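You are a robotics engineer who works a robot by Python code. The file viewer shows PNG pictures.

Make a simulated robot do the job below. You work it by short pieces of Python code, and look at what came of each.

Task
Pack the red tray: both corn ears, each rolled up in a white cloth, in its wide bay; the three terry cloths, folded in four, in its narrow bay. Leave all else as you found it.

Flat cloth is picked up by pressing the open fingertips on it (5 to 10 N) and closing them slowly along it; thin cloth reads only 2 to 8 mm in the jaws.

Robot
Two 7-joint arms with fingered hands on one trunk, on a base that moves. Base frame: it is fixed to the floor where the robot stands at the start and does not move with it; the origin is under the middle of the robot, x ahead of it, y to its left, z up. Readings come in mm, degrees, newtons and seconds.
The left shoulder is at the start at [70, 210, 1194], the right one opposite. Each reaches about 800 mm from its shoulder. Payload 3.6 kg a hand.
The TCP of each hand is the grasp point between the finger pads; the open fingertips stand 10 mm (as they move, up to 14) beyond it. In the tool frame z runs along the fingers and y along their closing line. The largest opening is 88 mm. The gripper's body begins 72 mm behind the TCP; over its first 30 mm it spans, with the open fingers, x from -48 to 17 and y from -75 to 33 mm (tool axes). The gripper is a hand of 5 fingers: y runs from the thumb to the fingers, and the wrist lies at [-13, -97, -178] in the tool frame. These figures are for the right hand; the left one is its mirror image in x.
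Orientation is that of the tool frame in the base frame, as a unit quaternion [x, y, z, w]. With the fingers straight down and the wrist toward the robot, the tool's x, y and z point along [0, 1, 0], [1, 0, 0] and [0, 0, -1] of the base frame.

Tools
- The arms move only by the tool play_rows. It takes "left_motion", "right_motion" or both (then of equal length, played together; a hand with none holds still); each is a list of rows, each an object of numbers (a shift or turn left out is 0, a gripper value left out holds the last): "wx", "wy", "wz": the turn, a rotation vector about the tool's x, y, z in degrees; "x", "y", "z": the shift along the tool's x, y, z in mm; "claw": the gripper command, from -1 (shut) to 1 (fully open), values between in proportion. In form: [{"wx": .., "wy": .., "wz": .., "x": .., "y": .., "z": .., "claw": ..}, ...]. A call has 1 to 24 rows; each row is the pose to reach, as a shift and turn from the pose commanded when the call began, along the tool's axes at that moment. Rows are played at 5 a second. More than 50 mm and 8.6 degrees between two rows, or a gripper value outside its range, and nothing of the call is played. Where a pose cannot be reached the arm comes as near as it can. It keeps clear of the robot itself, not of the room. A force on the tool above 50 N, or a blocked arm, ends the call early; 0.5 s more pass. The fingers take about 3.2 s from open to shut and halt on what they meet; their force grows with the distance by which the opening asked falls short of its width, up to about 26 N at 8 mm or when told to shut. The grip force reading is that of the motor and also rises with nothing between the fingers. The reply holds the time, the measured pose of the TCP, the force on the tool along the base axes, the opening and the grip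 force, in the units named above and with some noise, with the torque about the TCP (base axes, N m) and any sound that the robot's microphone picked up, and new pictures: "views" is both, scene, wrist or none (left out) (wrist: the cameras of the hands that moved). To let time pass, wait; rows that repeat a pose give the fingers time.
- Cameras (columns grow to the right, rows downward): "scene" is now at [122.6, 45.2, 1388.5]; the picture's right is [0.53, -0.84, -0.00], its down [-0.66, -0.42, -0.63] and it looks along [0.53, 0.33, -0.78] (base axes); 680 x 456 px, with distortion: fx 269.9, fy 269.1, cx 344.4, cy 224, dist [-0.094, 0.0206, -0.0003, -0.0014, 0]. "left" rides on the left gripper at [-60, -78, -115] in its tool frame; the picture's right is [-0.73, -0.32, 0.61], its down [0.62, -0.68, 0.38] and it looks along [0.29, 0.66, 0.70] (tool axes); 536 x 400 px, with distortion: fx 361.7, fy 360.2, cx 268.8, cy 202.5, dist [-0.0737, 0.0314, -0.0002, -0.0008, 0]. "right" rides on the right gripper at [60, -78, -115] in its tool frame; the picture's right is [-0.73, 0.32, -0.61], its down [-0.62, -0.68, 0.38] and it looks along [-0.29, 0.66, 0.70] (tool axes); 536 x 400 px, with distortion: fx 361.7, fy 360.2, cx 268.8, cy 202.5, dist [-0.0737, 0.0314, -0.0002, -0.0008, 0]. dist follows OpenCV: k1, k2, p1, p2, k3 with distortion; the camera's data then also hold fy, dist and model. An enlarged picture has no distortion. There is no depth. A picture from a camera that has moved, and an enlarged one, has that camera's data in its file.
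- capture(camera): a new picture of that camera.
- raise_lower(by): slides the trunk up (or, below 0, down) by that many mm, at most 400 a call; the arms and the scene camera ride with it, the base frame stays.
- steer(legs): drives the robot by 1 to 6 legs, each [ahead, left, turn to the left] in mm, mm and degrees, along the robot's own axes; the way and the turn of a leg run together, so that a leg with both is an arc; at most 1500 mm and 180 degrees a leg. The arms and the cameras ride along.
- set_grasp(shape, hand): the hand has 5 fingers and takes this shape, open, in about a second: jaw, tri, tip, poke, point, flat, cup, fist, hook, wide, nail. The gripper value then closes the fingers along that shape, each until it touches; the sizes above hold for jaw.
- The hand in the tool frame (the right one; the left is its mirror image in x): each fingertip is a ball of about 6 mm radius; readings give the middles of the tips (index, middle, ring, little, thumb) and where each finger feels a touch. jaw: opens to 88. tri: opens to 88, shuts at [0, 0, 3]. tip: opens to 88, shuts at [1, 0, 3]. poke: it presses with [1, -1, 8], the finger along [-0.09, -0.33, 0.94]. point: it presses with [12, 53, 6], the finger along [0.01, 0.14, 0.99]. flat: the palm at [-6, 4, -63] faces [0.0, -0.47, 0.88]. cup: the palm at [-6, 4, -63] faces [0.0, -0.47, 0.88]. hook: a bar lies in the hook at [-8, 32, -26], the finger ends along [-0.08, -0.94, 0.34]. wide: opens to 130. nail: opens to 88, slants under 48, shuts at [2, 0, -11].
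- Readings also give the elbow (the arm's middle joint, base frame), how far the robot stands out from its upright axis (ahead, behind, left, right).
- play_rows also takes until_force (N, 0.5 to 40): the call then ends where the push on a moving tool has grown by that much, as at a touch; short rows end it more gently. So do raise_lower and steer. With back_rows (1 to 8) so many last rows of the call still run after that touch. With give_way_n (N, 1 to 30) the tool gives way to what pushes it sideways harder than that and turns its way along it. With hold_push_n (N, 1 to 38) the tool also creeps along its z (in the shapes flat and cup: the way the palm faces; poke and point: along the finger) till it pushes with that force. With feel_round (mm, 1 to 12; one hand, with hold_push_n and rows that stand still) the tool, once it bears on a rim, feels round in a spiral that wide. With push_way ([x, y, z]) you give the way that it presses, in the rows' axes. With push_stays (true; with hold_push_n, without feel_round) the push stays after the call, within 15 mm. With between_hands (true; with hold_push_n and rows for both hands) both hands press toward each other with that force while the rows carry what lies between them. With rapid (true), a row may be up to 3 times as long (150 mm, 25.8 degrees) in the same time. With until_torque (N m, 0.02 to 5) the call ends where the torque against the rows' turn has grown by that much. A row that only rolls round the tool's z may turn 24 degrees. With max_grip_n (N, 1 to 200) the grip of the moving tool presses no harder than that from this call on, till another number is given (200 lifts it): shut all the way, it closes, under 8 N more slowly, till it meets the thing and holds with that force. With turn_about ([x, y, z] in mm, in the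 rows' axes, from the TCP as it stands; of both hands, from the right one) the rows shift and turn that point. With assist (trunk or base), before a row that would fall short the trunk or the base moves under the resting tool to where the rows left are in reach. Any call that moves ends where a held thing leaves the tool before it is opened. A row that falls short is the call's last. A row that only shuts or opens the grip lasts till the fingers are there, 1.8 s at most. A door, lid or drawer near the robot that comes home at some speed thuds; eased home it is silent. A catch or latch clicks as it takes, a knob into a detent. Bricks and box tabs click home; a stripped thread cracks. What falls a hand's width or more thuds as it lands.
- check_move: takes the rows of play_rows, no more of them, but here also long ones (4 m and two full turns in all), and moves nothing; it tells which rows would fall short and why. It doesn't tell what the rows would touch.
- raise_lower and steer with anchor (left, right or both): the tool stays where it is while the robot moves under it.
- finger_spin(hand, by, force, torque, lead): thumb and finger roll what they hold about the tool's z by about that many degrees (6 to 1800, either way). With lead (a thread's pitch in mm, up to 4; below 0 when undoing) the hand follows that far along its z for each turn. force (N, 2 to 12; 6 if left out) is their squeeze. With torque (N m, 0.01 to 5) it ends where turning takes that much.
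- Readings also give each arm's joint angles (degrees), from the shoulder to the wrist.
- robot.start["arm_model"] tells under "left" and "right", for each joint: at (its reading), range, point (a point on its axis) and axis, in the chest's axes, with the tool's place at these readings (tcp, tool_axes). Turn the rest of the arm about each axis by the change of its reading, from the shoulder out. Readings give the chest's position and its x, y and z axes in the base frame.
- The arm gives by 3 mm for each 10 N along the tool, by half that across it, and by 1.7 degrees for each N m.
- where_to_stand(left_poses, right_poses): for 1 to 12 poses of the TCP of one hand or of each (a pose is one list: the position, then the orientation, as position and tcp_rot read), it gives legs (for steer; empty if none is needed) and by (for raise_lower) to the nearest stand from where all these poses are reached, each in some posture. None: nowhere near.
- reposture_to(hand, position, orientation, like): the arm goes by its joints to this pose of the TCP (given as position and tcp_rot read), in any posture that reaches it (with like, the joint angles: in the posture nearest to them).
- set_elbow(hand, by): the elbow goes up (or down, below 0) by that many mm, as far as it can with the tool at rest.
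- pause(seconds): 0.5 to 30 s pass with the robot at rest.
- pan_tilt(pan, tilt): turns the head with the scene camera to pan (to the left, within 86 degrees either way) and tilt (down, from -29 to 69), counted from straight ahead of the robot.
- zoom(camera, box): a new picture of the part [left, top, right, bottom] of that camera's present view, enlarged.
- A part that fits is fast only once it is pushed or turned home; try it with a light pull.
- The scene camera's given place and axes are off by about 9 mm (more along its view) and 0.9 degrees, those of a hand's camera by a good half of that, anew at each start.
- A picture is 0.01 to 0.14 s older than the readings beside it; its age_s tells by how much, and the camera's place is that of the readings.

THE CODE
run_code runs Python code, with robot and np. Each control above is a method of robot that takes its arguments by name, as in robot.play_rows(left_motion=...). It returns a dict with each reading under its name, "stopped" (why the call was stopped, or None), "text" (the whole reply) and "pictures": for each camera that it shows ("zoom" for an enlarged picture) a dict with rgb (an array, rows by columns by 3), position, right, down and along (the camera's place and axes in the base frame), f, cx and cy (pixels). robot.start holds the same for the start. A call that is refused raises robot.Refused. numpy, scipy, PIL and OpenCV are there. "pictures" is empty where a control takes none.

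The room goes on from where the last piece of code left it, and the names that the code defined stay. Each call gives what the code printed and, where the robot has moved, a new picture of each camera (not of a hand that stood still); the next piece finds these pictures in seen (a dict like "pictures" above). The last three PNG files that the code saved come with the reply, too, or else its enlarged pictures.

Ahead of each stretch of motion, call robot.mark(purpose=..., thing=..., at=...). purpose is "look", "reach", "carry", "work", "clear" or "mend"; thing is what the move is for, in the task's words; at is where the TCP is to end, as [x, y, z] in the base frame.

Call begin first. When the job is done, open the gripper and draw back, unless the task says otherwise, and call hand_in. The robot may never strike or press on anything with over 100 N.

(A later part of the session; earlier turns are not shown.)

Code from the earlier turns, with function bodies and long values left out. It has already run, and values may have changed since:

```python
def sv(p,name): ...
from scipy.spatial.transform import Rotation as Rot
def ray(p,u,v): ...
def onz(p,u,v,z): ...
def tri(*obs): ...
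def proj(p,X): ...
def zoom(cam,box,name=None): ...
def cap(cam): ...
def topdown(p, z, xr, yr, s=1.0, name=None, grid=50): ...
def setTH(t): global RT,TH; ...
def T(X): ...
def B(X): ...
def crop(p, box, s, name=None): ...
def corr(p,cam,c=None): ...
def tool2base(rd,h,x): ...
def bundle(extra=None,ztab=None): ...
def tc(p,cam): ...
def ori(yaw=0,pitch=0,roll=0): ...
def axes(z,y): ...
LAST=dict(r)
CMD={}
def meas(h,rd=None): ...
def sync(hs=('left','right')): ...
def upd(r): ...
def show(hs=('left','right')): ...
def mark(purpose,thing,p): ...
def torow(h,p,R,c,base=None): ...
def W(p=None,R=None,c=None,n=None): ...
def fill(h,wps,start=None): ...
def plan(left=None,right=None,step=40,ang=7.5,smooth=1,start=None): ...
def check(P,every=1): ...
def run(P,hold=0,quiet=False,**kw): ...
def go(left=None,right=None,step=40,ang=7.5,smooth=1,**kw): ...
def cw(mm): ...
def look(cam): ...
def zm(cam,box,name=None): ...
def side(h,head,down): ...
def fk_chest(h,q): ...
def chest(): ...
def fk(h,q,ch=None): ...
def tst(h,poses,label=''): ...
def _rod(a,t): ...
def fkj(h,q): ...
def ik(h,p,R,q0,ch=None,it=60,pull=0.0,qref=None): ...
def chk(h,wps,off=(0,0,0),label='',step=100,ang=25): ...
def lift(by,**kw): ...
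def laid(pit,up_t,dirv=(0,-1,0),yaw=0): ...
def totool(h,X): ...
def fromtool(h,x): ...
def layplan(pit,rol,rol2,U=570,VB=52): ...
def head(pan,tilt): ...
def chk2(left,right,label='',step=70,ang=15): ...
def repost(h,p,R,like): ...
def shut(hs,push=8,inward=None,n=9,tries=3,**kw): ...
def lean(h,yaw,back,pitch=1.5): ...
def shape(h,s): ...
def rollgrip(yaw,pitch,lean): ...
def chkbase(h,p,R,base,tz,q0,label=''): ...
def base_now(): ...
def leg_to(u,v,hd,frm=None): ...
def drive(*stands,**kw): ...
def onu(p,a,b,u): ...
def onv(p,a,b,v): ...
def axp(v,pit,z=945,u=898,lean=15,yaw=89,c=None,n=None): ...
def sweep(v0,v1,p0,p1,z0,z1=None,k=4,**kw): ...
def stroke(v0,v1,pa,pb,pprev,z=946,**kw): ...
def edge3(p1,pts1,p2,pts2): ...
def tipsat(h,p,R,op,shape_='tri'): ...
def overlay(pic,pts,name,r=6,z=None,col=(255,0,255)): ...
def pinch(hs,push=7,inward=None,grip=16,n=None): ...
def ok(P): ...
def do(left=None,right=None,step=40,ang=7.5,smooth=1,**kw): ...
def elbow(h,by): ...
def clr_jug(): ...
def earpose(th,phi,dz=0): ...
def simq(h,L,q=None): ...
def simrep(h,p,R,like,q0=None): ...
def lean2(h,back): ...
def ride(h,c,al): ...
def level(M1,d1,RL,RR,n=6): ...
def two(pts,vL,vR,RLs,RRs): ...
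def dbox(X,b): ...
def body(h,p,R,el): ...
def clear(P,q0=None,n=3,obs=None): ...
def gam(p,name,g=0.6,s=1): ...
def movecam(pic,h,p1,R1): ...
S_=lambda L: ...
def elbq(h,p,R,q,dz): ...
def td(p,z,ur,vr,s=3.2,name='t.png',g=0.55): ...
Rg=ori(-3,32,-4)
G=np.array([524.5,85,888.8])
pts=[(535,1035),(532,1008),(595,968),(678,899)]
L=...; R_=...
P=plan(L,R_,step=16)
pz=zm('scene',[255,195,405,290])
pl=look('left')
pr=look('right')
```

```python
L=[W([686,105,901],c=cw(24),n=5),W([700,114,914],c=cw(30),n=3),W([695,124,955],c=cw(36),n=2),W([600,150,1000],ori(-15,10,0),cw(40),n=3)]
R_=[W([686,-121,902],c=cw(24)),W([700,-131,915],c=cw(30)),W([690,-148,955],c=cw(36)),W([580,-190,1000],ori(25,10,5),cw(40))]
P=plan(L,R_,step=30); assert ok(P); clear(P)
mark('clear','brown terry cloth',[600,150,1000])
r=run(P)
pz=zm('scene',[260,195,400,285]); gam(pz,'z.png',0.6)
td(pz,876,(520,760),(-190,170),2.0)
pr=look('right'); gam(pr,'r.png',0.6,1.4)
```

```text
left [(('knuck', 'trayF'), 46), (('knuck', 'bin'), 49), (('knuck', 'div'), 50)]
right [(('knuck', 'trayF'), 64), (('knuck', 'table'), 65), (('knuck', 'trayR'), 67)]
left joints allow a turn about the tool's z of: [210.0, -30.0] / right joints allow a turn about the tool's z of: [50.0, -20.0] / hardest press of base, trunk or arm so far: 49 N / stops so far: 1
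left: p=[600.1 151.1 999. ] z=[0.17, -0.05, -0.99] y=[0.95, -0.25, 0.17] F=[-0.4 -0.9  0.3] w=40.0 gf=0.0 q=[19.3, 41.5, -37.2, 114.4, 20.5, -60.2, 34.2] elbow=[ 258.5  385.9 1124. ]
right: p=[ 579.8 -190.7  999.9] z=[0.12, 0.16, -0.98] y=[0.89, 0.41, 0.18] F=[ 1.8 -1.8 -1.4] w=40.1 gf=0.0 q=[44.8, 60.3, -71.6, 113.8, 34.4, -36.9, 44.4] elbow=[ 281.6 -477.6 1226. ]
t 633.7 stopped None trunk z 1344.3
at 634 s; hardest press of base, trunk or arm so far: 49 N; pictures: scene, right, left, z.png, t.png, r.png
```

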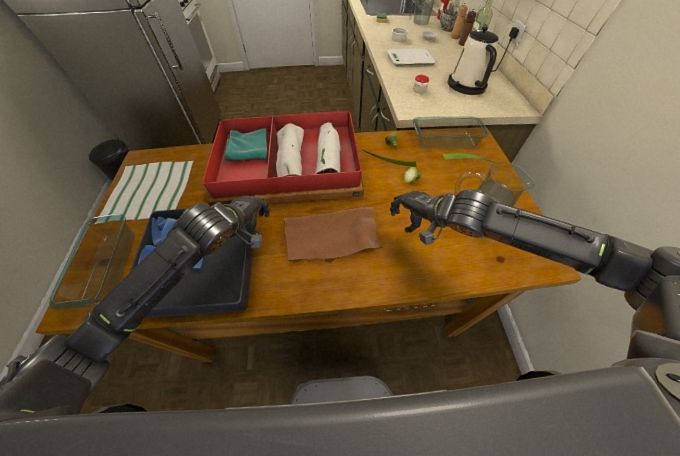

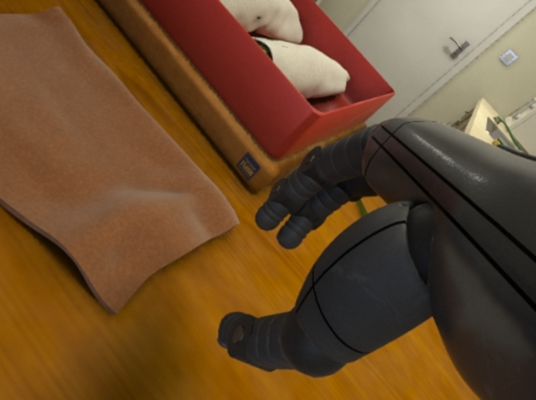

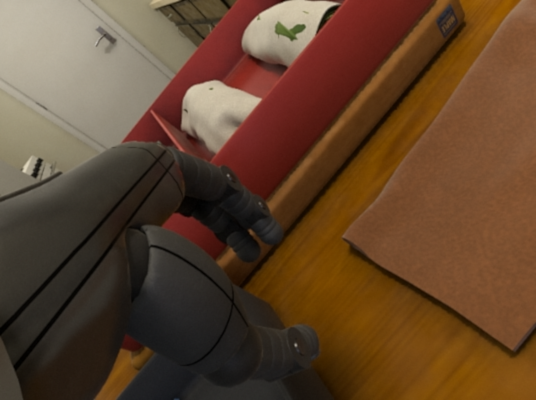

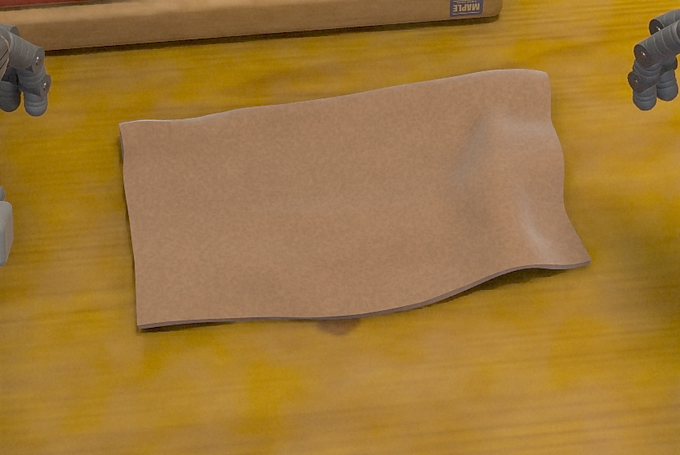

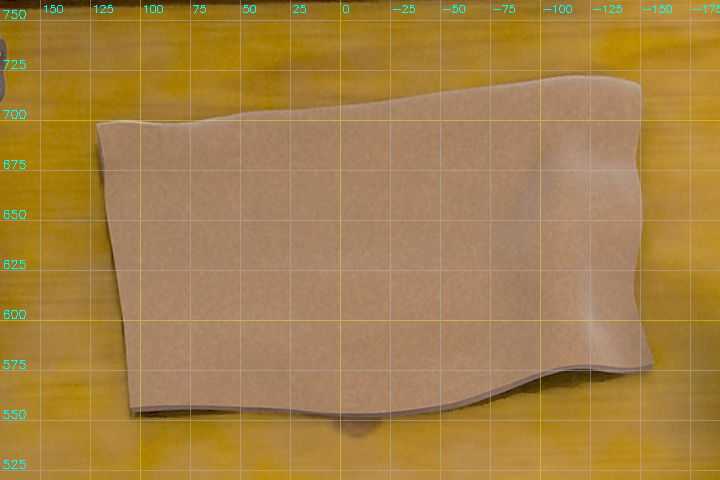

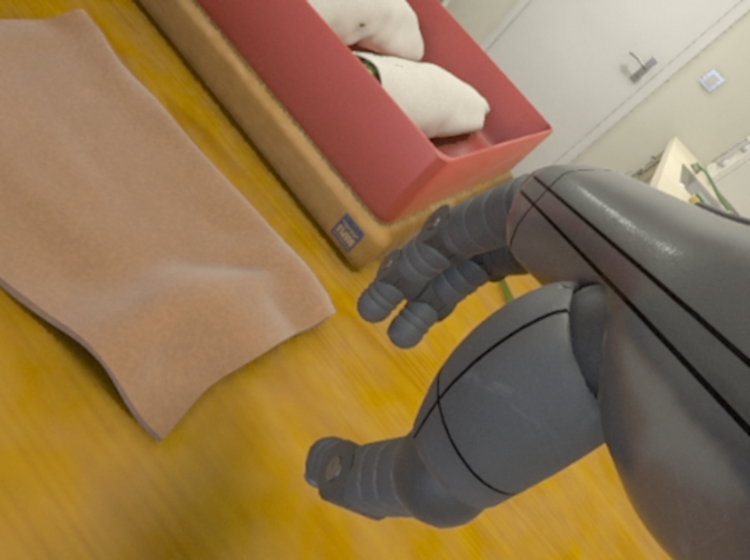

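```python
cL=np.array([556,104,874.]); cR=np.array([578,-156,874.])
RL=ori(3,32,-6); RR=ori(3,32,10)
L=[W(cL+[-15,-15,32],RL,cw(34))]; R_=[W(cR+[-15,22,32],RR,cw(34))]
P=plan(L,R_,step=30); assert ok(P); clear(P)
mark('mend','brown terry cloth corners',cL+[12,-16,14])
run(P,hold=1)
pl=look('left'); pr=look('right')
plz=zm('left',[230,200,536,400]); gam(plz,'l.png',0.5)
prz=zm('right',[0,170,306,400]); gam(prz,'r.png',0.5)
```

```text
left [(('palm', 'table'), 60), (('knuck', 'bin'), 63), (('palm', 'bin'), 64)]
right [(('palm', 'table'), 58), (('knuck', 'table'), 67), (('heel', 'table'), 68)]
left joints allow a turn about the tool's z of: [120.0, -40.0] / right joints allow a turn about the tool's z of: [90.0, -290.0] / hardest press of base, trunk or arm so far: 49 N / stops so far: 1
left: p=[541.   90.2 905.2] z=[0.53, -0.08, -0.84] y=[0.85, 0.04, 0.53] F=[ 0.5 -2.3  1.3] w=35.8 gf=0.0 q=[-12.4, 15.5, -29.5, 105.6, -49.5, -34.3, 68.4] elbow=[ 116.9  264.4 1047. ]
right: p=[ 562.6 -135.1  905.3] z=[0.51, 0.2, -0.83] y=[0.85, 0.04, 0.53] F=[ 1.7 -2.1 -0.7] w=35.0 gf=0.0 q=[2.7, 34.3, -46.4, 102.8, -44.1, -34.3, 87.9] elbow=[ 184.1 -380.  1080. ]
t 635.4 stopped None trunk z 1344.3
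at 635 s; hardest press of base, trunk or arm so far: 49 N; pictures: scene, right, left, l.png, r.png
```

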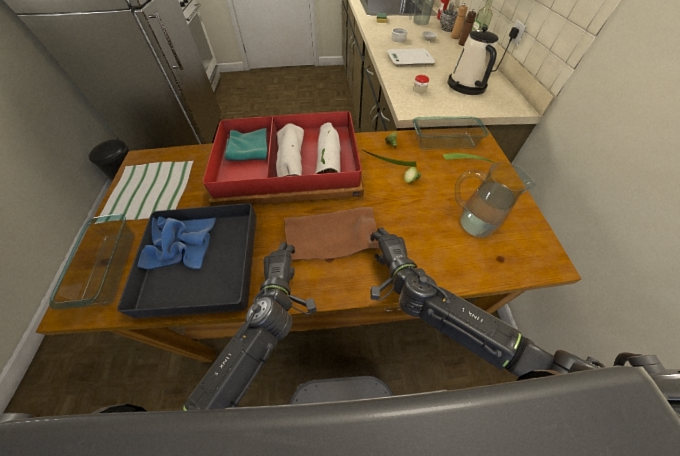

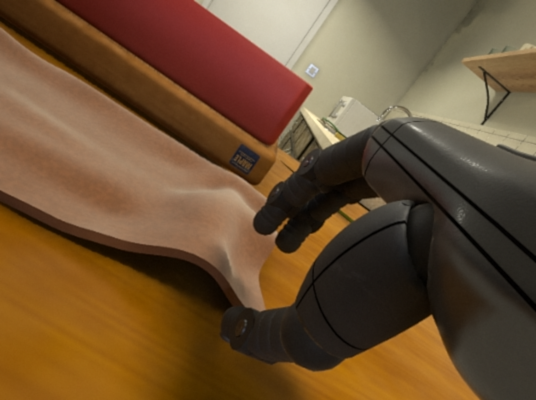

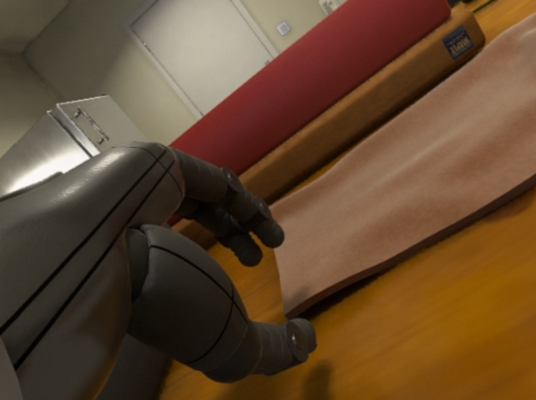

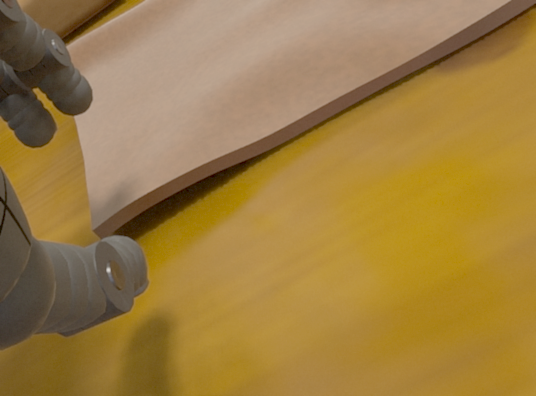

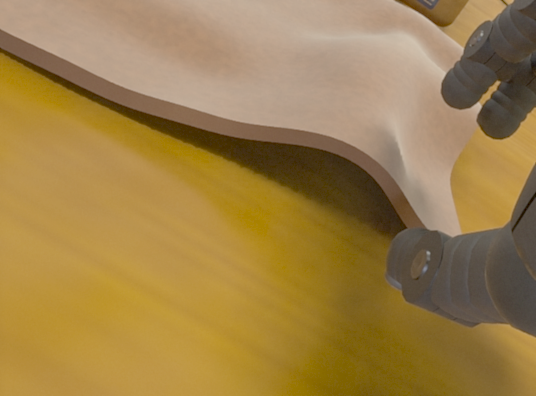

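```python
eL=edge3(plz,[(101,233),(125,216),(160,194),(200,175),(260,148)],pz,[(139,327),(170,324),(230,320),(300,318)]); print(eL)
eR=edge3(prz,[(418,226),(398,198),(375,170),(340,147),(290,135),(240,130)],pz,[(590,264),(560,267),(530,267),(500,274),(460,290),(420,305)]); print(eR)
```

```text
[(array([553.7, 101.8, 878.2]), 0.1), (array([553.6,  92.7, 879. ]), 0.1), (array([553.4,  80. , 879.5]), 0.2), (array([554.7,  68.4, 877.2]), 0.2), (array([556.4,  51. , 873.7]), 0.3)]
[(array([ 571. , -137.8,  882.6]), 0.0), (array([ 568.8, -128.6,  887.8]), 0.1), (array([ 567.2, -119.3,  891.8]), 0.0), (array([ 564.6, -108.8,  893.4]), 0.0), (array([564.1, -97.3, 889.1]), 0.1), (array([563.1, -86.6, 883.4]), 0.0)]
at 635 s; hardest press of base, trunk or arm so far: 49 N; pictures: none, as the robot has not moved
```

```python
GL=np.array([561,86,890.5]); GR=np.array([577,-135,892.])
P=plan([W(GL+[-8,0,1],c=cw(30),n=2),W(GL,n=2)],[W(GR+[-8,0,1],c=cw(30)),W(GR)],step=30); assert ok(P); run(P,quiet=True)
r=shut(['left','right'],0,inward={'left':(7,0,-4),'right':(7,0,-2)},n=8,max_grip_n=16)
sync()
L=[W([570,88,915],n=2),W([580,95,1020],ori(2,30,-8))]; R_=[W([585,-135,915]),W([585,-133,1020],ori(2,30,12))]
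P=plan(L,R_,step=20); assert ok(P); run(P,hold=1)
pz=zm('scene',[255,165,405,285]); gam(pz,'z.png',0.6)
pl=look('left'); gam(pl,'l.png',0.6); pr=look('right'); gam(pr,'r.png',0.6)
```

```text
left_touch: [-, -, -, -, [-3.3, -23.0, 9.4]] / left joints allow a turn about the tool's z of: [130.0, -30.0] / right joints allow a turn about the tool's z of: [90.0, -300.0] / hardest press of base, trunk or arm so far: 49 N / stops so far: 1
shut: None [('left', 0.0, 15.6), ('right', 0.0, 10.7)]
left: p=[568.4  86.8 885.4] z=[0.53, -0.08, -0.84] y=[0.85, 0.04, 0.53] F=[-0.1 -2.   4. ] w=0.0 gf=15.6 q=[-7.9, 12.4, -28.5, 97.1, -51.5, -30.6, 70.4] elbow=[ 139.6  248.8 1041. ]
right: p=[ 583.8 -135.4  890.5] z=[0.52, 0.2, -0.83] y=[0.84, 0.04, 0.53] F=[ 1.6 -1.6 -1.4] w=0.0 gf=10.7 q=[5.1, 31.2, -45.6, 96.0, -45.6, -30.6, 89.2] elbow=[ 196.4 -365.8 1074. ]
t 639.7 stopped None trunk z 1344.3
left joints allow a turn about the tool's z of: [90.0, -50.0] / right joints allow a turn about the tool's z of: [60.0, -310.0] / hardest press of base, trunk or arm so far: 49 N / stops so far: 1
left: p=[ 579.9   95.  1020. ] z=[0.5, -0.12, -0.86] y=[0.86, 0.03, 0.5] F=[ 0.7 -2.5  0.6] w=0.0 gf=15.5 q=[0.4, 23.6, -31.5, 122.0, -21.4, -53.8, 51.4] elbow=[ 183.2  305.1 1057. ]
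right: p=[ 584.9 -133.6 1019.9] z=[0.48, 0.23, -0.85] y=[0.87, 0.03, 0.49] F=[ 1.6 -2.2 -2.1] w=0.0 gf=3.0 q=[16.3, 43.5, -49.8, 120.7, -15.8, -49.8, 74.6] elbow=[ 236.2 -420.4 1121. ]
t 642.5 stopped None trunk z 1343.8
at 643 s; hardest press of base, trunk or arm so far: 49 N; pictures: scene, right, left, z.png, l.png, r.png
```

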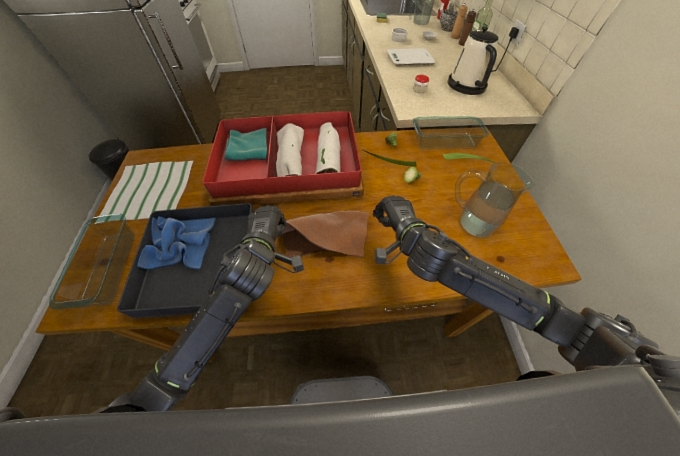

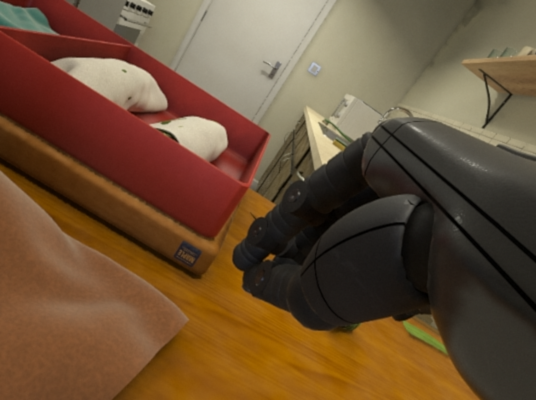

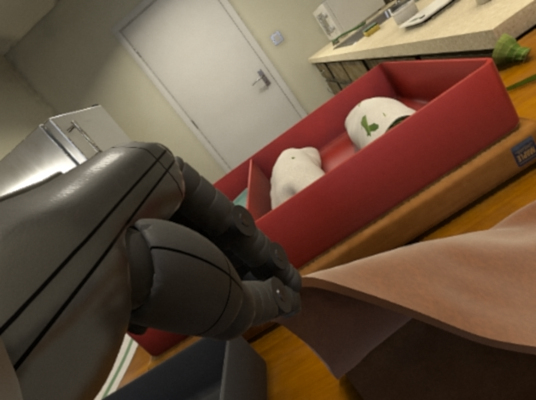

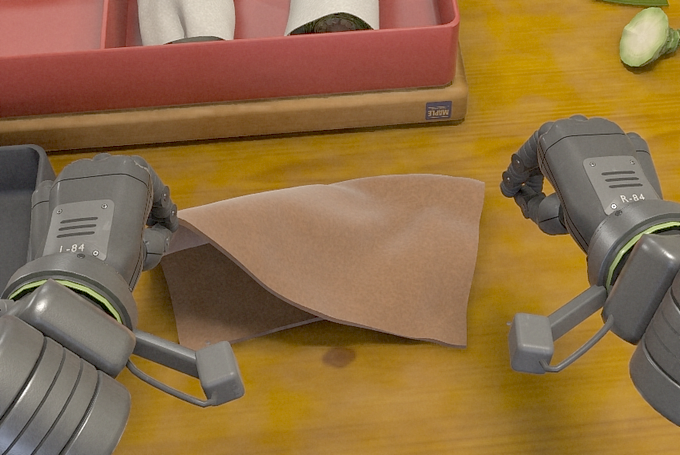

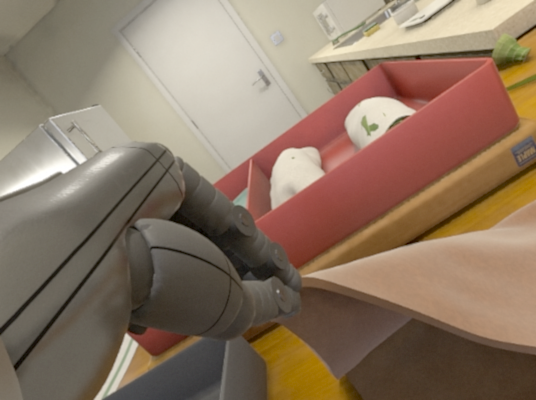

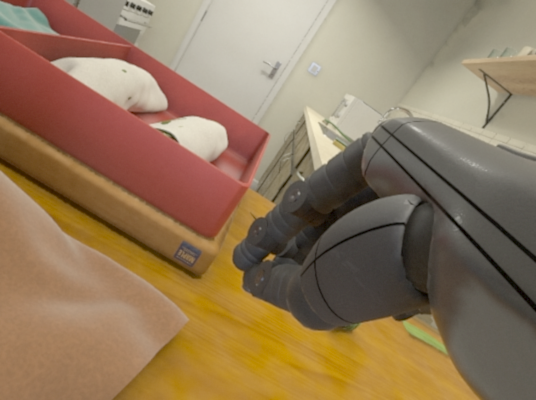

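```python
Rr=side('right',62,18)
L=[W([610,45,1215],ori(-15,42,-10))]; R_=[W([560,-135,1010],Rr,cw(36))]
P=plan(L,R_,step=16,ang=7); assert ok(P); clear(P)
mark('mend','brown terry cloth corner',[600,-10,985])
run(P,hold=3)
pz=zm('scene',[255,130,385,280]); gam(pz,'z.png',0.6)
pr=look('right'); gam(pr,'r.png',0.6,1.4)
```

```text
left [(('palm', 'bin'), 150), (('knuck', 'bin'), 153), (('fore0.4', 'bin'), 153)]
right [(('knuck', 'table'), 111), (('palm', 'table'), 119), (('heel', 'table'), 129)]
left_mean force: [0.63, -2.89, 1.02] / right_mean force: [3.53, -1.2, -2.75] / left joints allow a turn about the tool's z of: [310.0, -30.0] / right joints allow a turn about the tool's z of: [190.0, -320.0] / hardest press of base, trunk or arm so far: 49 N / stops so far: 1
left: p=[ 609.8   44.5 1214.5] z=[0.59, -0.34, -0.73] y=[0.72, -0.19, 0.67] F=[-0.1 -2.8  1. ] w=0.0 gf=16.3 q=[25.8, 28.1, -31.4, 132.3, 8.3, -60.7, 38.8] elbow=[ 300.2  326.7 1105. ]
right: p=[ 560.7 -135.8 1010.1] z=[0.44, 0.84, -0.31] y=[0.88, -0.47, -0.0] F=[ 3.4 -1.8 -3. ] w=36.4 gf=0.1 q=[-8.5, 34.4, -24.6, 113.5, -4.8, -16.1, 111.7] elbow=[ 139.6 -387.4 1082.9]
t 646.0 stopped None trunk z 1344.2
at 647 s; hardest press of base, trunk or arm so far: 49 N; pictures: scene, right, left, z.png, r.png
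```

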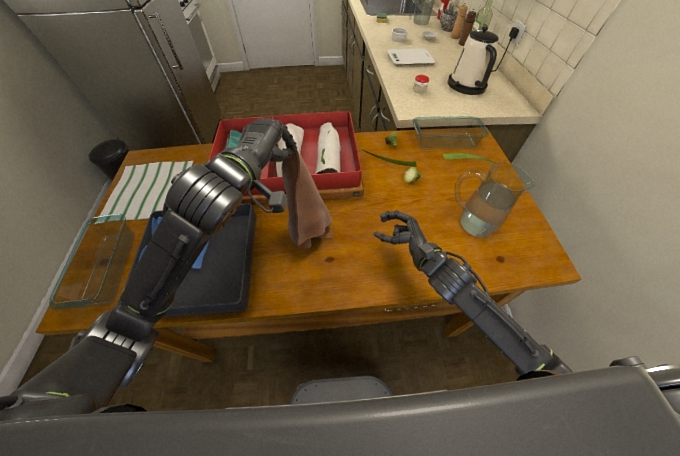

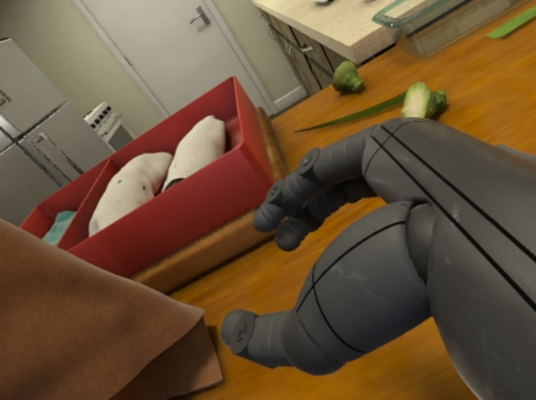

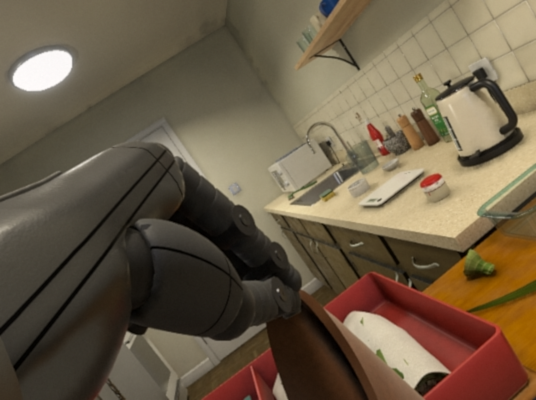

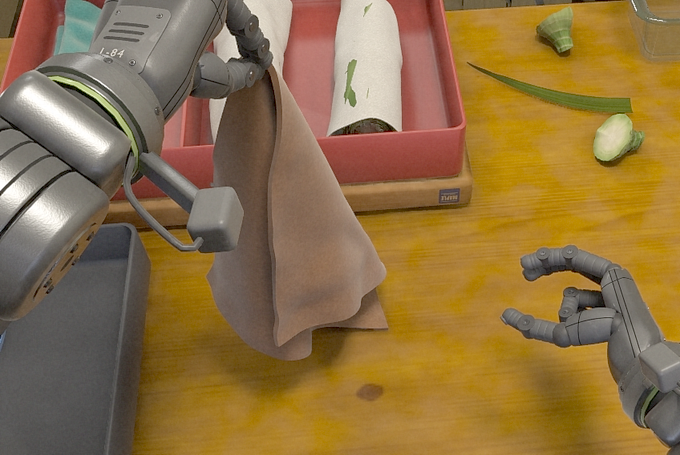

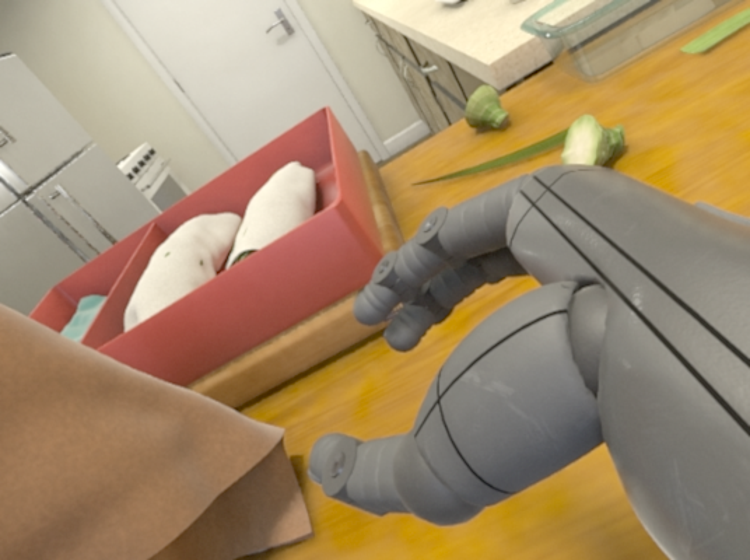

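```python
pz=zm('scene',[280,195,350,260]); gam(pz,'z.png',0.55)
ps=look('scene')
for z in (1000,980,960): X=onz(pz_prev if False else ps,298.2,243.5,z); print(z,X.round(0),np.linalg.norm(X-meas('left')[0]).round())
pl=look('left'); gam(pl,'l.png',0.55)
```

```text
1000 [ 533.   59. 1000.] 228.0
980 [545.  62. 980.] 244.0
960 [557.  65. 960.] 261.0
at 649 s; hardest press of base, trunk or arm so far: 49 N; pictures: z.png, l.png
```

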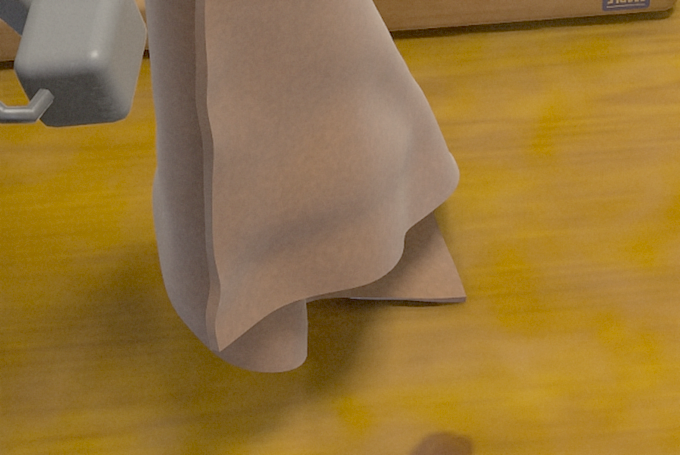

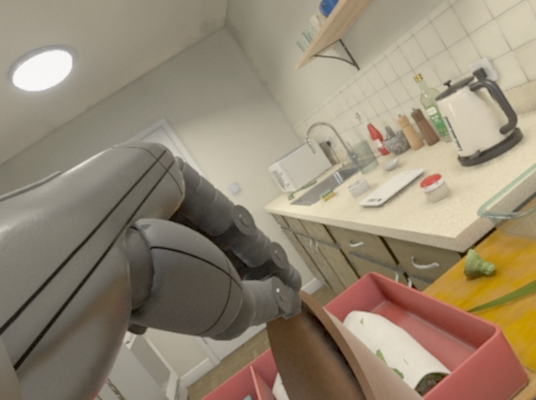

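```python
for yw,pt,p_ in [(12,55,[660,40,1262]),(22,60,[670,50,1262]),(30,65,[680,60,1262])]:
    P=plan(left=[W(p_,ori(yw,pt))]); print('L',yw,simq('left',P['left'])[-1])
for hd,dn,p_ in [(15,12,[620,25,1035]),(25,12,[630,25,1035]),(15,5,[620,25,1035])]:
    Rr=side('right',hd,dn); P=plan(right=[W(np.array(p_)-70*Rr.apply([0,0,1]),Rr),W(p_)]); S=simq('right',P['right']); print('R',hd,min(q[5] for q,e,el in S),S[-1])
```

```text
L 12 (array([ 33.1,   5.3, -42.1, 117.4, -44.6, -77.8,  45.1]), np.float64(0.022216322678091305), array([ 342.3,  203. , 1098.6]))
L 22 (array([ 33. ,   1.5, -43.1, 110. , -59. , -78.6,  50.3]), np.float64(0.014390156419209916), array([ 341.6,  182.6, 1098.3]))
L 30 (array([ 33.7,  -1. , -43.2, 102.3, -70.1, -79.2,  55.6]), np.float64(0.0181461227176402), array([ 344. ,  169.3, 1101.2]))
R 15 -56.22956529253403 (array([  0.6, -23. , -31.6,  80.9, -95.1, -56.2, 161.6]), np.float64(0.02014881497967269), array([ 182.1,  -91.2, 1068.2]))
R 25 -39.492871350575335 (array([ -2.7, -23. , -25.7,  86.5, -91.6, -39.5, 154.2]), np.float64(0.01948573111894025), array([ 167.7,  -93.4, 1066. ]))
R 15 -59.31354531385023 (array([  2.9, -18.6, -35.4,  77.6, -97.4, -59.3, 172. ]), np.float64(6.17199062363494), array([ 192.4, -111. , 1060.6]))
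at 649 s; hardest press of base, trunk or arm so far: 49 N; pictures: none, as the robot has not moved
```

```python
Rr=side('right',45,15)
P=plan([W([665,45,1268],ori(8,56))],[W([525,-35,1050],Rr,cw(40))],step=14,ang=4); assert ok(P); clear(P); print(simq('left',P['left'])[-1],simq('right',P['right'])[-1])
run(P,hold=3); robot.pause(seconds=1.5)
pz=zm('scene',[265,160,375,260]); gam(pz,'z.png',0.6)
pr=look('right'); gam(pr,'r.png',0.6,1.4)
```

```text
left [(('fore1.0', 'bin'), 139), (('fore0.8', 'bin'), 166), (('fore1.0', 'table'), 192)]
right [(('knuck', 'table'), 115), (('palm', 'table'), 123), (('heel', 'table'), 132)]
(array([ 32.9,   7.9, -40.1, 119.1, -39.7, -73.6,  44.2]), np.float64(0.0013422170423720745), array([ 341.9,  217.8, 1099.1])) (array([-23.3,  -5. , -24.3, 121.4, -38.7, -25.6, 105.6]), np.float64(0.003734949448165364), array([  57.5, -185.3, 1054.2]))
left_mean force: [2.7, -2.56, 0.89] / right_mean force: [3.2, -2.17, -3.48] / left joints allow a turn about the tool's z of: [280.0, -30.0] / right joints allow a turn about the tool's z of: [30.0, -20.0] / hardest press of base, trunk or arm so far: 49 N / stops so far: 1
left: p=[ 665.3   45.4 1267.6] z=[0.82, 0.12, -0.56] y=[0.55, 0.08, 0.83] F=[ 1.9 -3.3  1.1] w=0.0 gf=15.8 q=[33.2, 8.1, -40.6, 119.1, -39.8, -74.1, 44.4] elbow=[ 342.1  219.6 1100. ]
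right: p=[ 525.2  -35.3 1049.8] z=[0.68, 0.69, -0.26] y=[0.71, -0.71, -0.01] F=[ 2.6 -2.8 -3.6] w=39.7 gf=0.1 q=[-21.4, -0.6, -27.0, 121.8, -42.6, -29.1, 113.2] elbow=[  65.1 -206.9 1049. ]
t 651.6 stopped None trunk z 1344.1
at 654 s; hardest press of base, trunk or arm so far: 49 N; pictures: scene, right, left, z.png, r.png
```

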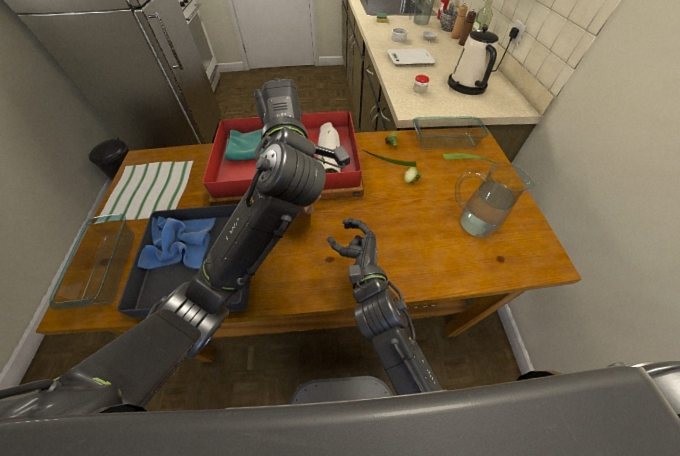

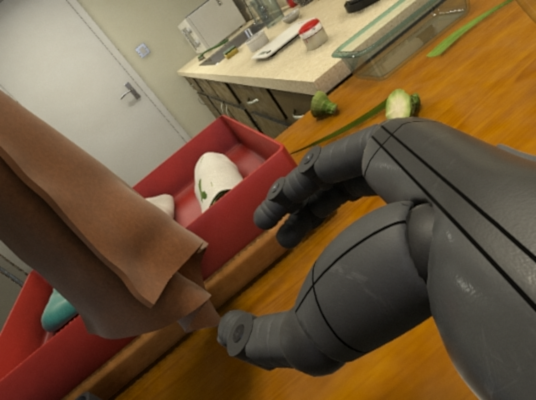

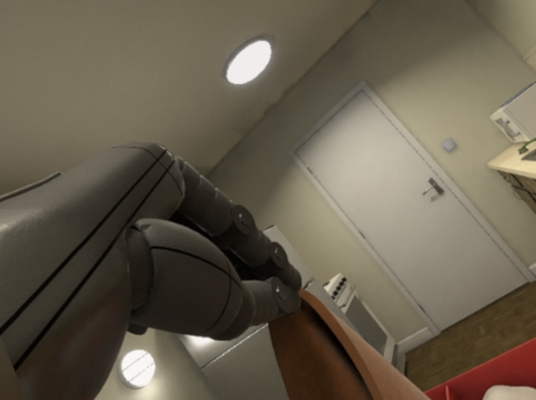

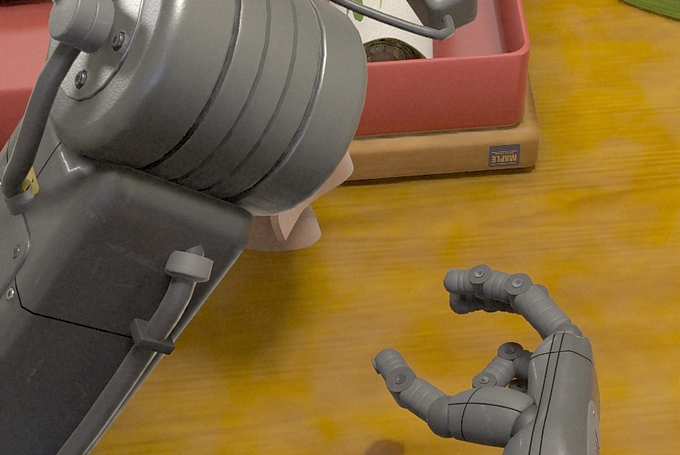

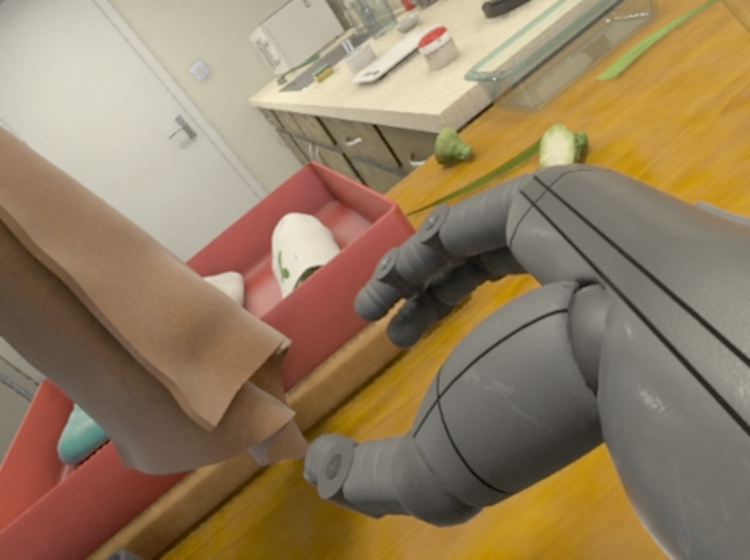

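```python
s=1/1.4
C=tri((pz,285,240),(pr,212*s,430*s)); print(C)
for dz in (-6,0): print([onz(pr,a*s,b*s,C[0][2]+dz*k/2).round(0).tolist() for k,(a,b) in enumerate([(225,412),(240,388),(262,363),(282,345)],1)],[onz(pz,a,b,C[0][2]+dz).round(0).tolist() for a,b in [(293,225),(302,211),(325,192),(350,175)]])
print(edge3(pz,[(280,228),(277,216)],pr,[(a*s,b*s) for a,b in [(210,428),(185,408),(150,360),(100,310),(50,265),(0,212)]]))
print(pr['position'])
```

```text
(array([ 593.8,   34.9, 1033. ]), [1.3, 1.3])
[[603.0, 30.0, 1030.0], [618.0, 23.0, 1027.0], [629.0, 10.0, 1024.0], [637.0, -1.0, 1021.0]] [[609.0, 30.0, 1027.0], [618.0, 26.0, 1027.0], [630.0, 13.0, 1027.0], [641.0, -1.0, 1027.0]]
[[598.0, 28.0, 1033.0], [606.0, 19.0, 1033.0], [612.0, 6.0, 1033.0], [613.0, -6.0, 1033.0]] [[604.0, 30.0, 1033.0], [613.0, 25.0, 1033.0], [625.0, 13.0, 1033.0], [636.0, -1.0, 1033.0]]
[(array([ 591.2,   34.9, 1047.8]), 0.0), (array([ 596. ,   36. , 1051.6]), 0.1)]
[ 408.   -48.  1135.6]
at 654 s; hardest press of base, trunk or arm so far: 49 N; pictures: none, as the robot has not moved
```

```python
hd=28; Rr=side('right',hd,12); a=np.array([np.cos(np.radians(hd)),np.sin(np.radians(hd)),0]); l=np.array([-a[1],a[0],0])
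Gr=np.array([593,35,1047.])+17*a-6*l; pre=Gr-45*Rr.apply([0,0,1])+4*l
P=plan(right=[W(pre,Rr,cw(30)),W(Gr,n=4)],step=30); print(Gr,ok(P)); clear(P); S=simq('right',P['right']); print(S[-1])
SL=simq('left',[(CMD['left'][0],CMD['left'][1],0)])[0]
print('arm gap',min((round(np.linalg.norm(x[1]-y[1])-x[2]-y[2]),x[0],y[0]) for b,sb in zip(P['right'],S) for x in body('left',*CMD['left'],SL[2]) for y in body('right',b[0],b[1],sb[2])))
```

```text
[ 610.8   37.7 1047. ] True
right [(('knuck', 'table'), 141), (('palm', 'table'), 147), (('heel', 'table'), 153)]
(array([ -6.5, -23. , -28. ,  91.8, -88.8, -37.6, 149. ]), np.float64(0.00017963984127551333), array([ 148.4,  -91.9, 1066.1]))
arm gap (19, 'fore0.4', 'cam')
at 654 s; hardest press of base, trunk or arm so far: 49 N; pictures: scene
```

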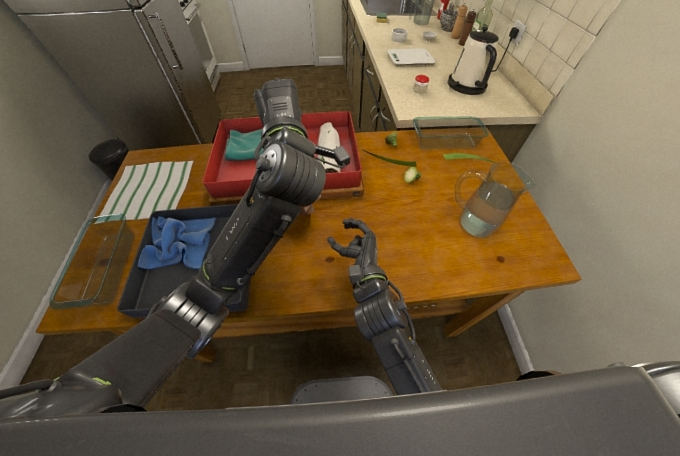

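```python
def gap(P):
    SS={h:simq(h,P[h]) if h in P else None for h in('left','right')}; n=len(next(iter(P.values()))); out=[]
    for i in range(n):
        Bd={}
        for h in SS:
            if h in P: Bd[h]=body(h,P[h][i][0],P[h][i][1],SS[h][i][2])
            else: Bd[h]=body(h,*CMD[h],T(LAST[h+'_elbow']))
        out.append(min((round(np.linalg.norm(x[1]-y[1])-x[2]-y[2]),x[0],y[0]) for x in Bd['left'] for y in Bd['right']))
    return min(out)
for hd,tw in [(30,20),(30,-20),(32,-30),(32,30)]:
    Rr=side('right',hd,10)*Rot.from_euler('z',tw,degrees=True); pre=Gr-45*Rr.apply([0,0,1])+4*l
    P=plan(right=[W(pre,Rr,cw(30)),W(Gr,n=4)],step=30); print(hd,tw,np.round(Rr.as_matrix()[:,1],2),gap(P),simq('right',P['right'])[-1])
```

```text
30 20 [ 0.4 -0.8 -0.3] (25, 'fore0.2', 'cam') (array([ -5.6, -23. , -28.7,  96.4, -67.1, -43.5, 146.1]), np.float64(0.00016191407770938844), array([ 152.7,  -91.7, 1066.2]))
30 -20 [ 0.5 -0.8  0.3] (44, 'fore0.4', 'cam') (array([  -5.7,  -18.2,  -27.4,   87.8, -114.1,  -30.8,  162.1]), np.float64(0.00021970812390747612), array([ 151.6, -116. , 1055.8]))
32 -30 [ 0.5 -0.7  0.5] (58, 'fore0.6', 'cam') (array([ -6.5, -18.8, -23. ,  86.8,  43.5,  24.8,  -5.1]), np.float64(0.00020760831240177854), array([ 148.1, -114.6, 1056.4]))
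32 30 [ 0.4 -0.8 -0.5] (29, 'fore0.4', 'wrist') (array([ -4.9, -23. , -28. ,  99.5, -54.5, -47.3, 142.4]), np.float64(0.0001393616699894277), array([ 156.2,  -92. , 1066.1]))
at 654 s; hardest press of base, trunk or arm so far: 49 N; pictures: none, as the robot has not moved
```

```python
Rr=side('right',30,12)*Rot.from_euler('z',-10,degrees=True); pre=Gr-45*Rr.apply([0,0,1])+4*l
P=plan(right=[W(pre,Rr,cw(30)),W(Gr,n=4)],step=25); assert ok(P); print(gap(P))
run(P,hold=1)
pr=look('right'); gam(pr,'r.png',0.55,1.4)
```

```text
(28, 'fore0.4', 'cam')
right joints allow a turn about the tool's z of: [20.0, -320.0] / hardest press of base, trunk or arm so far: 49 N / stops so far: 1
right: p=[ 610.9   37.7 1046.5] z=[0.84, 0.49, -0.21] y=[0.53, -0.83, 0.17] F=[ 1.9 -2.3 -3.2] w=28.6 gf=0.0 q=[8.4, -1.4, -49.9, 91.7, -74.6, -57.3, 152.9] elbow=[ 215.8 -194.8 1044. ]
t 656.9 stopped None trunk z 1343.9
at 657 s; hardest press of base, trunk or arm so far: 49 N; pictures: scene, right, r.png
```

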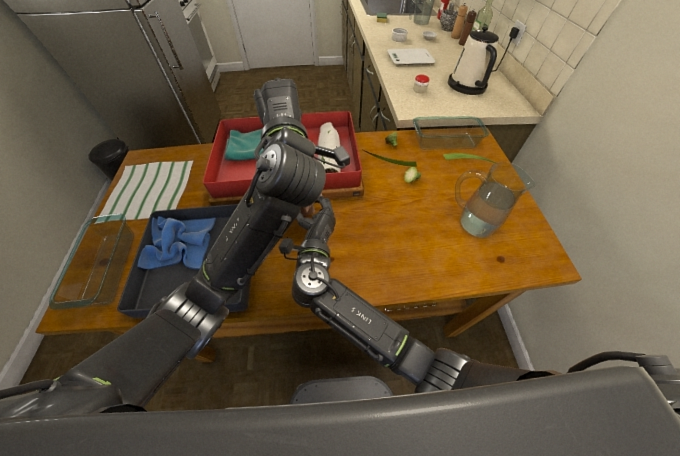

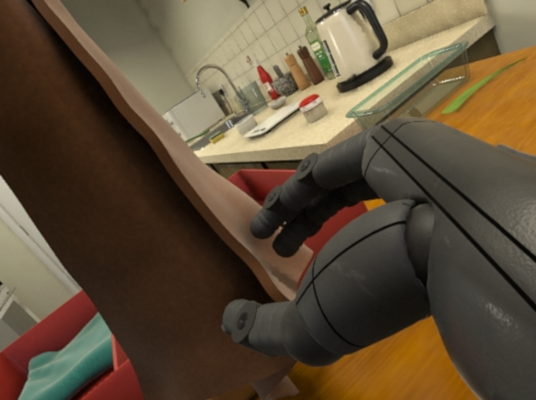

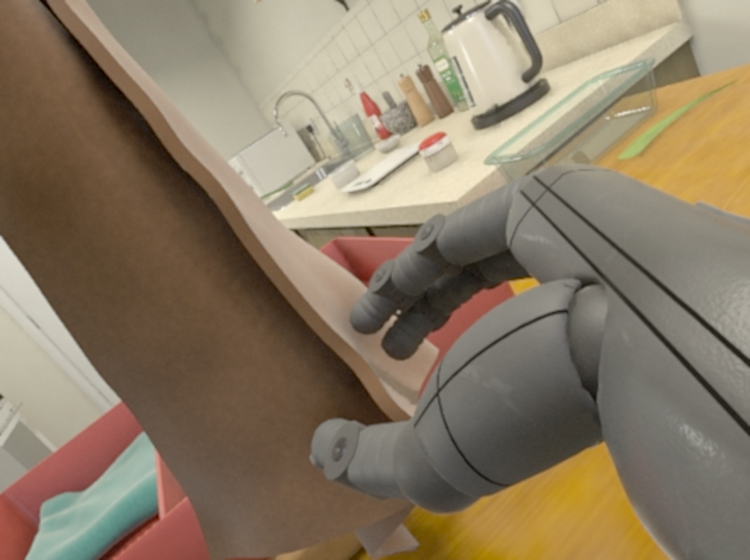

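```python
r=shut(['right'],0,inward={'right':Rr.apply([0,0,5])},n=8,max_grip_n=16); sync(['right'])
pr=look('right'); gam(pr,'r.png',0.55,1.4)
print(np.linalg.norm(meas('left')[0]-meas('right')[0]))
```

```text
shut: None [('right', 0.0, 16.2)]
right: p=[ 615.2   39.8 1045.5] z=[0.84, 0.49, -0.21] y=[0.53, -0.83, 0.17] F=[ 1.4 -2.3 -3.1] w=0.0 gf=16.2 q=[10.9, -0.4, -52.1, 90.4, -72.8, -59.4, 154.1] elbow=[ 228.1 -199.2 1047. ]
t 661.0 stopped None trunk z 1344.1
227.786347264273
at 661 s; hardest press of base, trunk or arm so far: 49 N; pictures: scene, right, r.png
```

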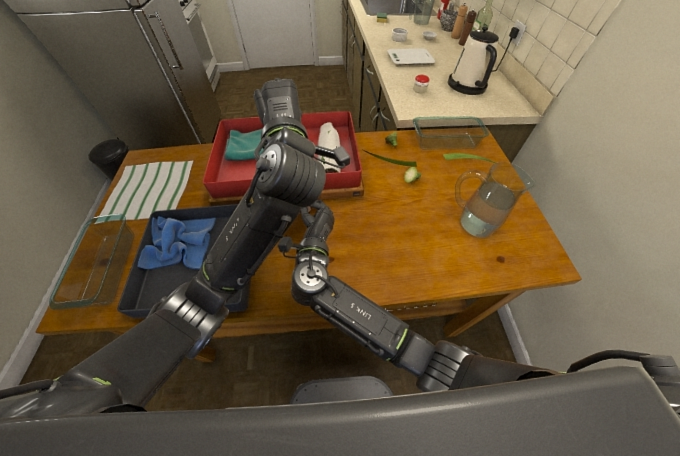

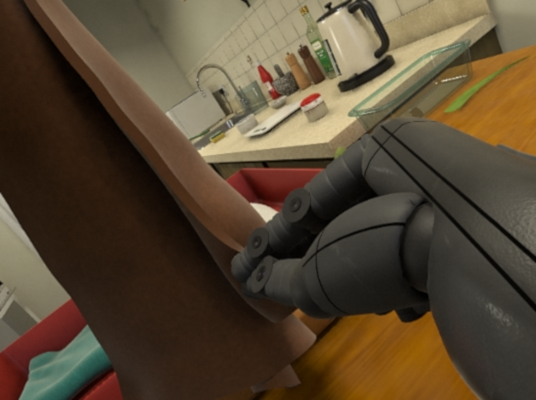

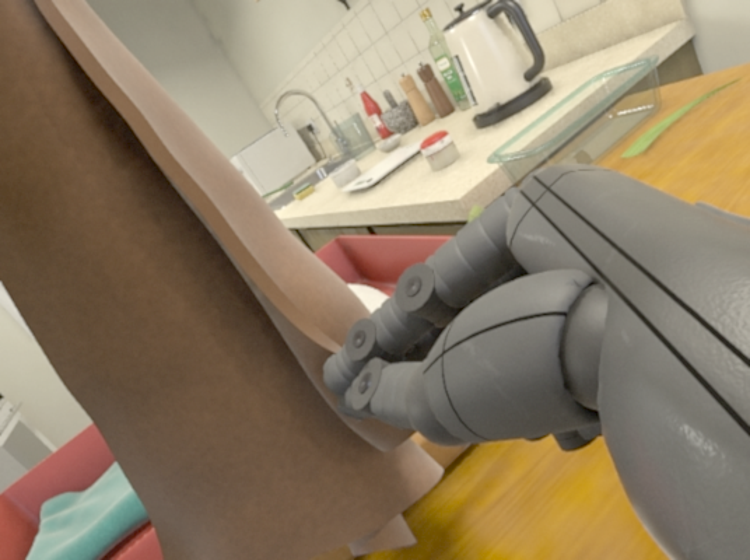

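```python
do(right=[W(CMD['right'][0]+np.array([-26,-22,6]),n=4)],hold=2)
pr=look('right'); gam(pr,'r.png',0.55,1.4)
pz=zm('scene',[275,185,345,245]); gam(pz,'z.png',0.6)
```

```text
left_mean force: [2.69, -2.57, 1.09] / right_mean force: [2.99, -2.01, -3.17] / right joints allow a turn about the tool's z of: [40.0, -320.0] / hardest press of base, trunk or arm so far: 49 N / stops so far: 1
right: p=[ 589.1   17.3 1051.8] z=[0.84, 0.49, -0.21] y=[0.53, -0.83, 0.17] F=[ 3.  -2.9 -3.5] w=0.0 gf=15.3 q=[7.1, 4.5, -53.0, 99.0, -71.7, -61.0, 151.9] elbow=[ 208.2 -225.9 1042. ]
t 663.0 stopped None trunk z 1344.6
at 664 s; hardest press of base, trunk or arm so far: 49 N; pictures: scene, right, r.png, z.png
```

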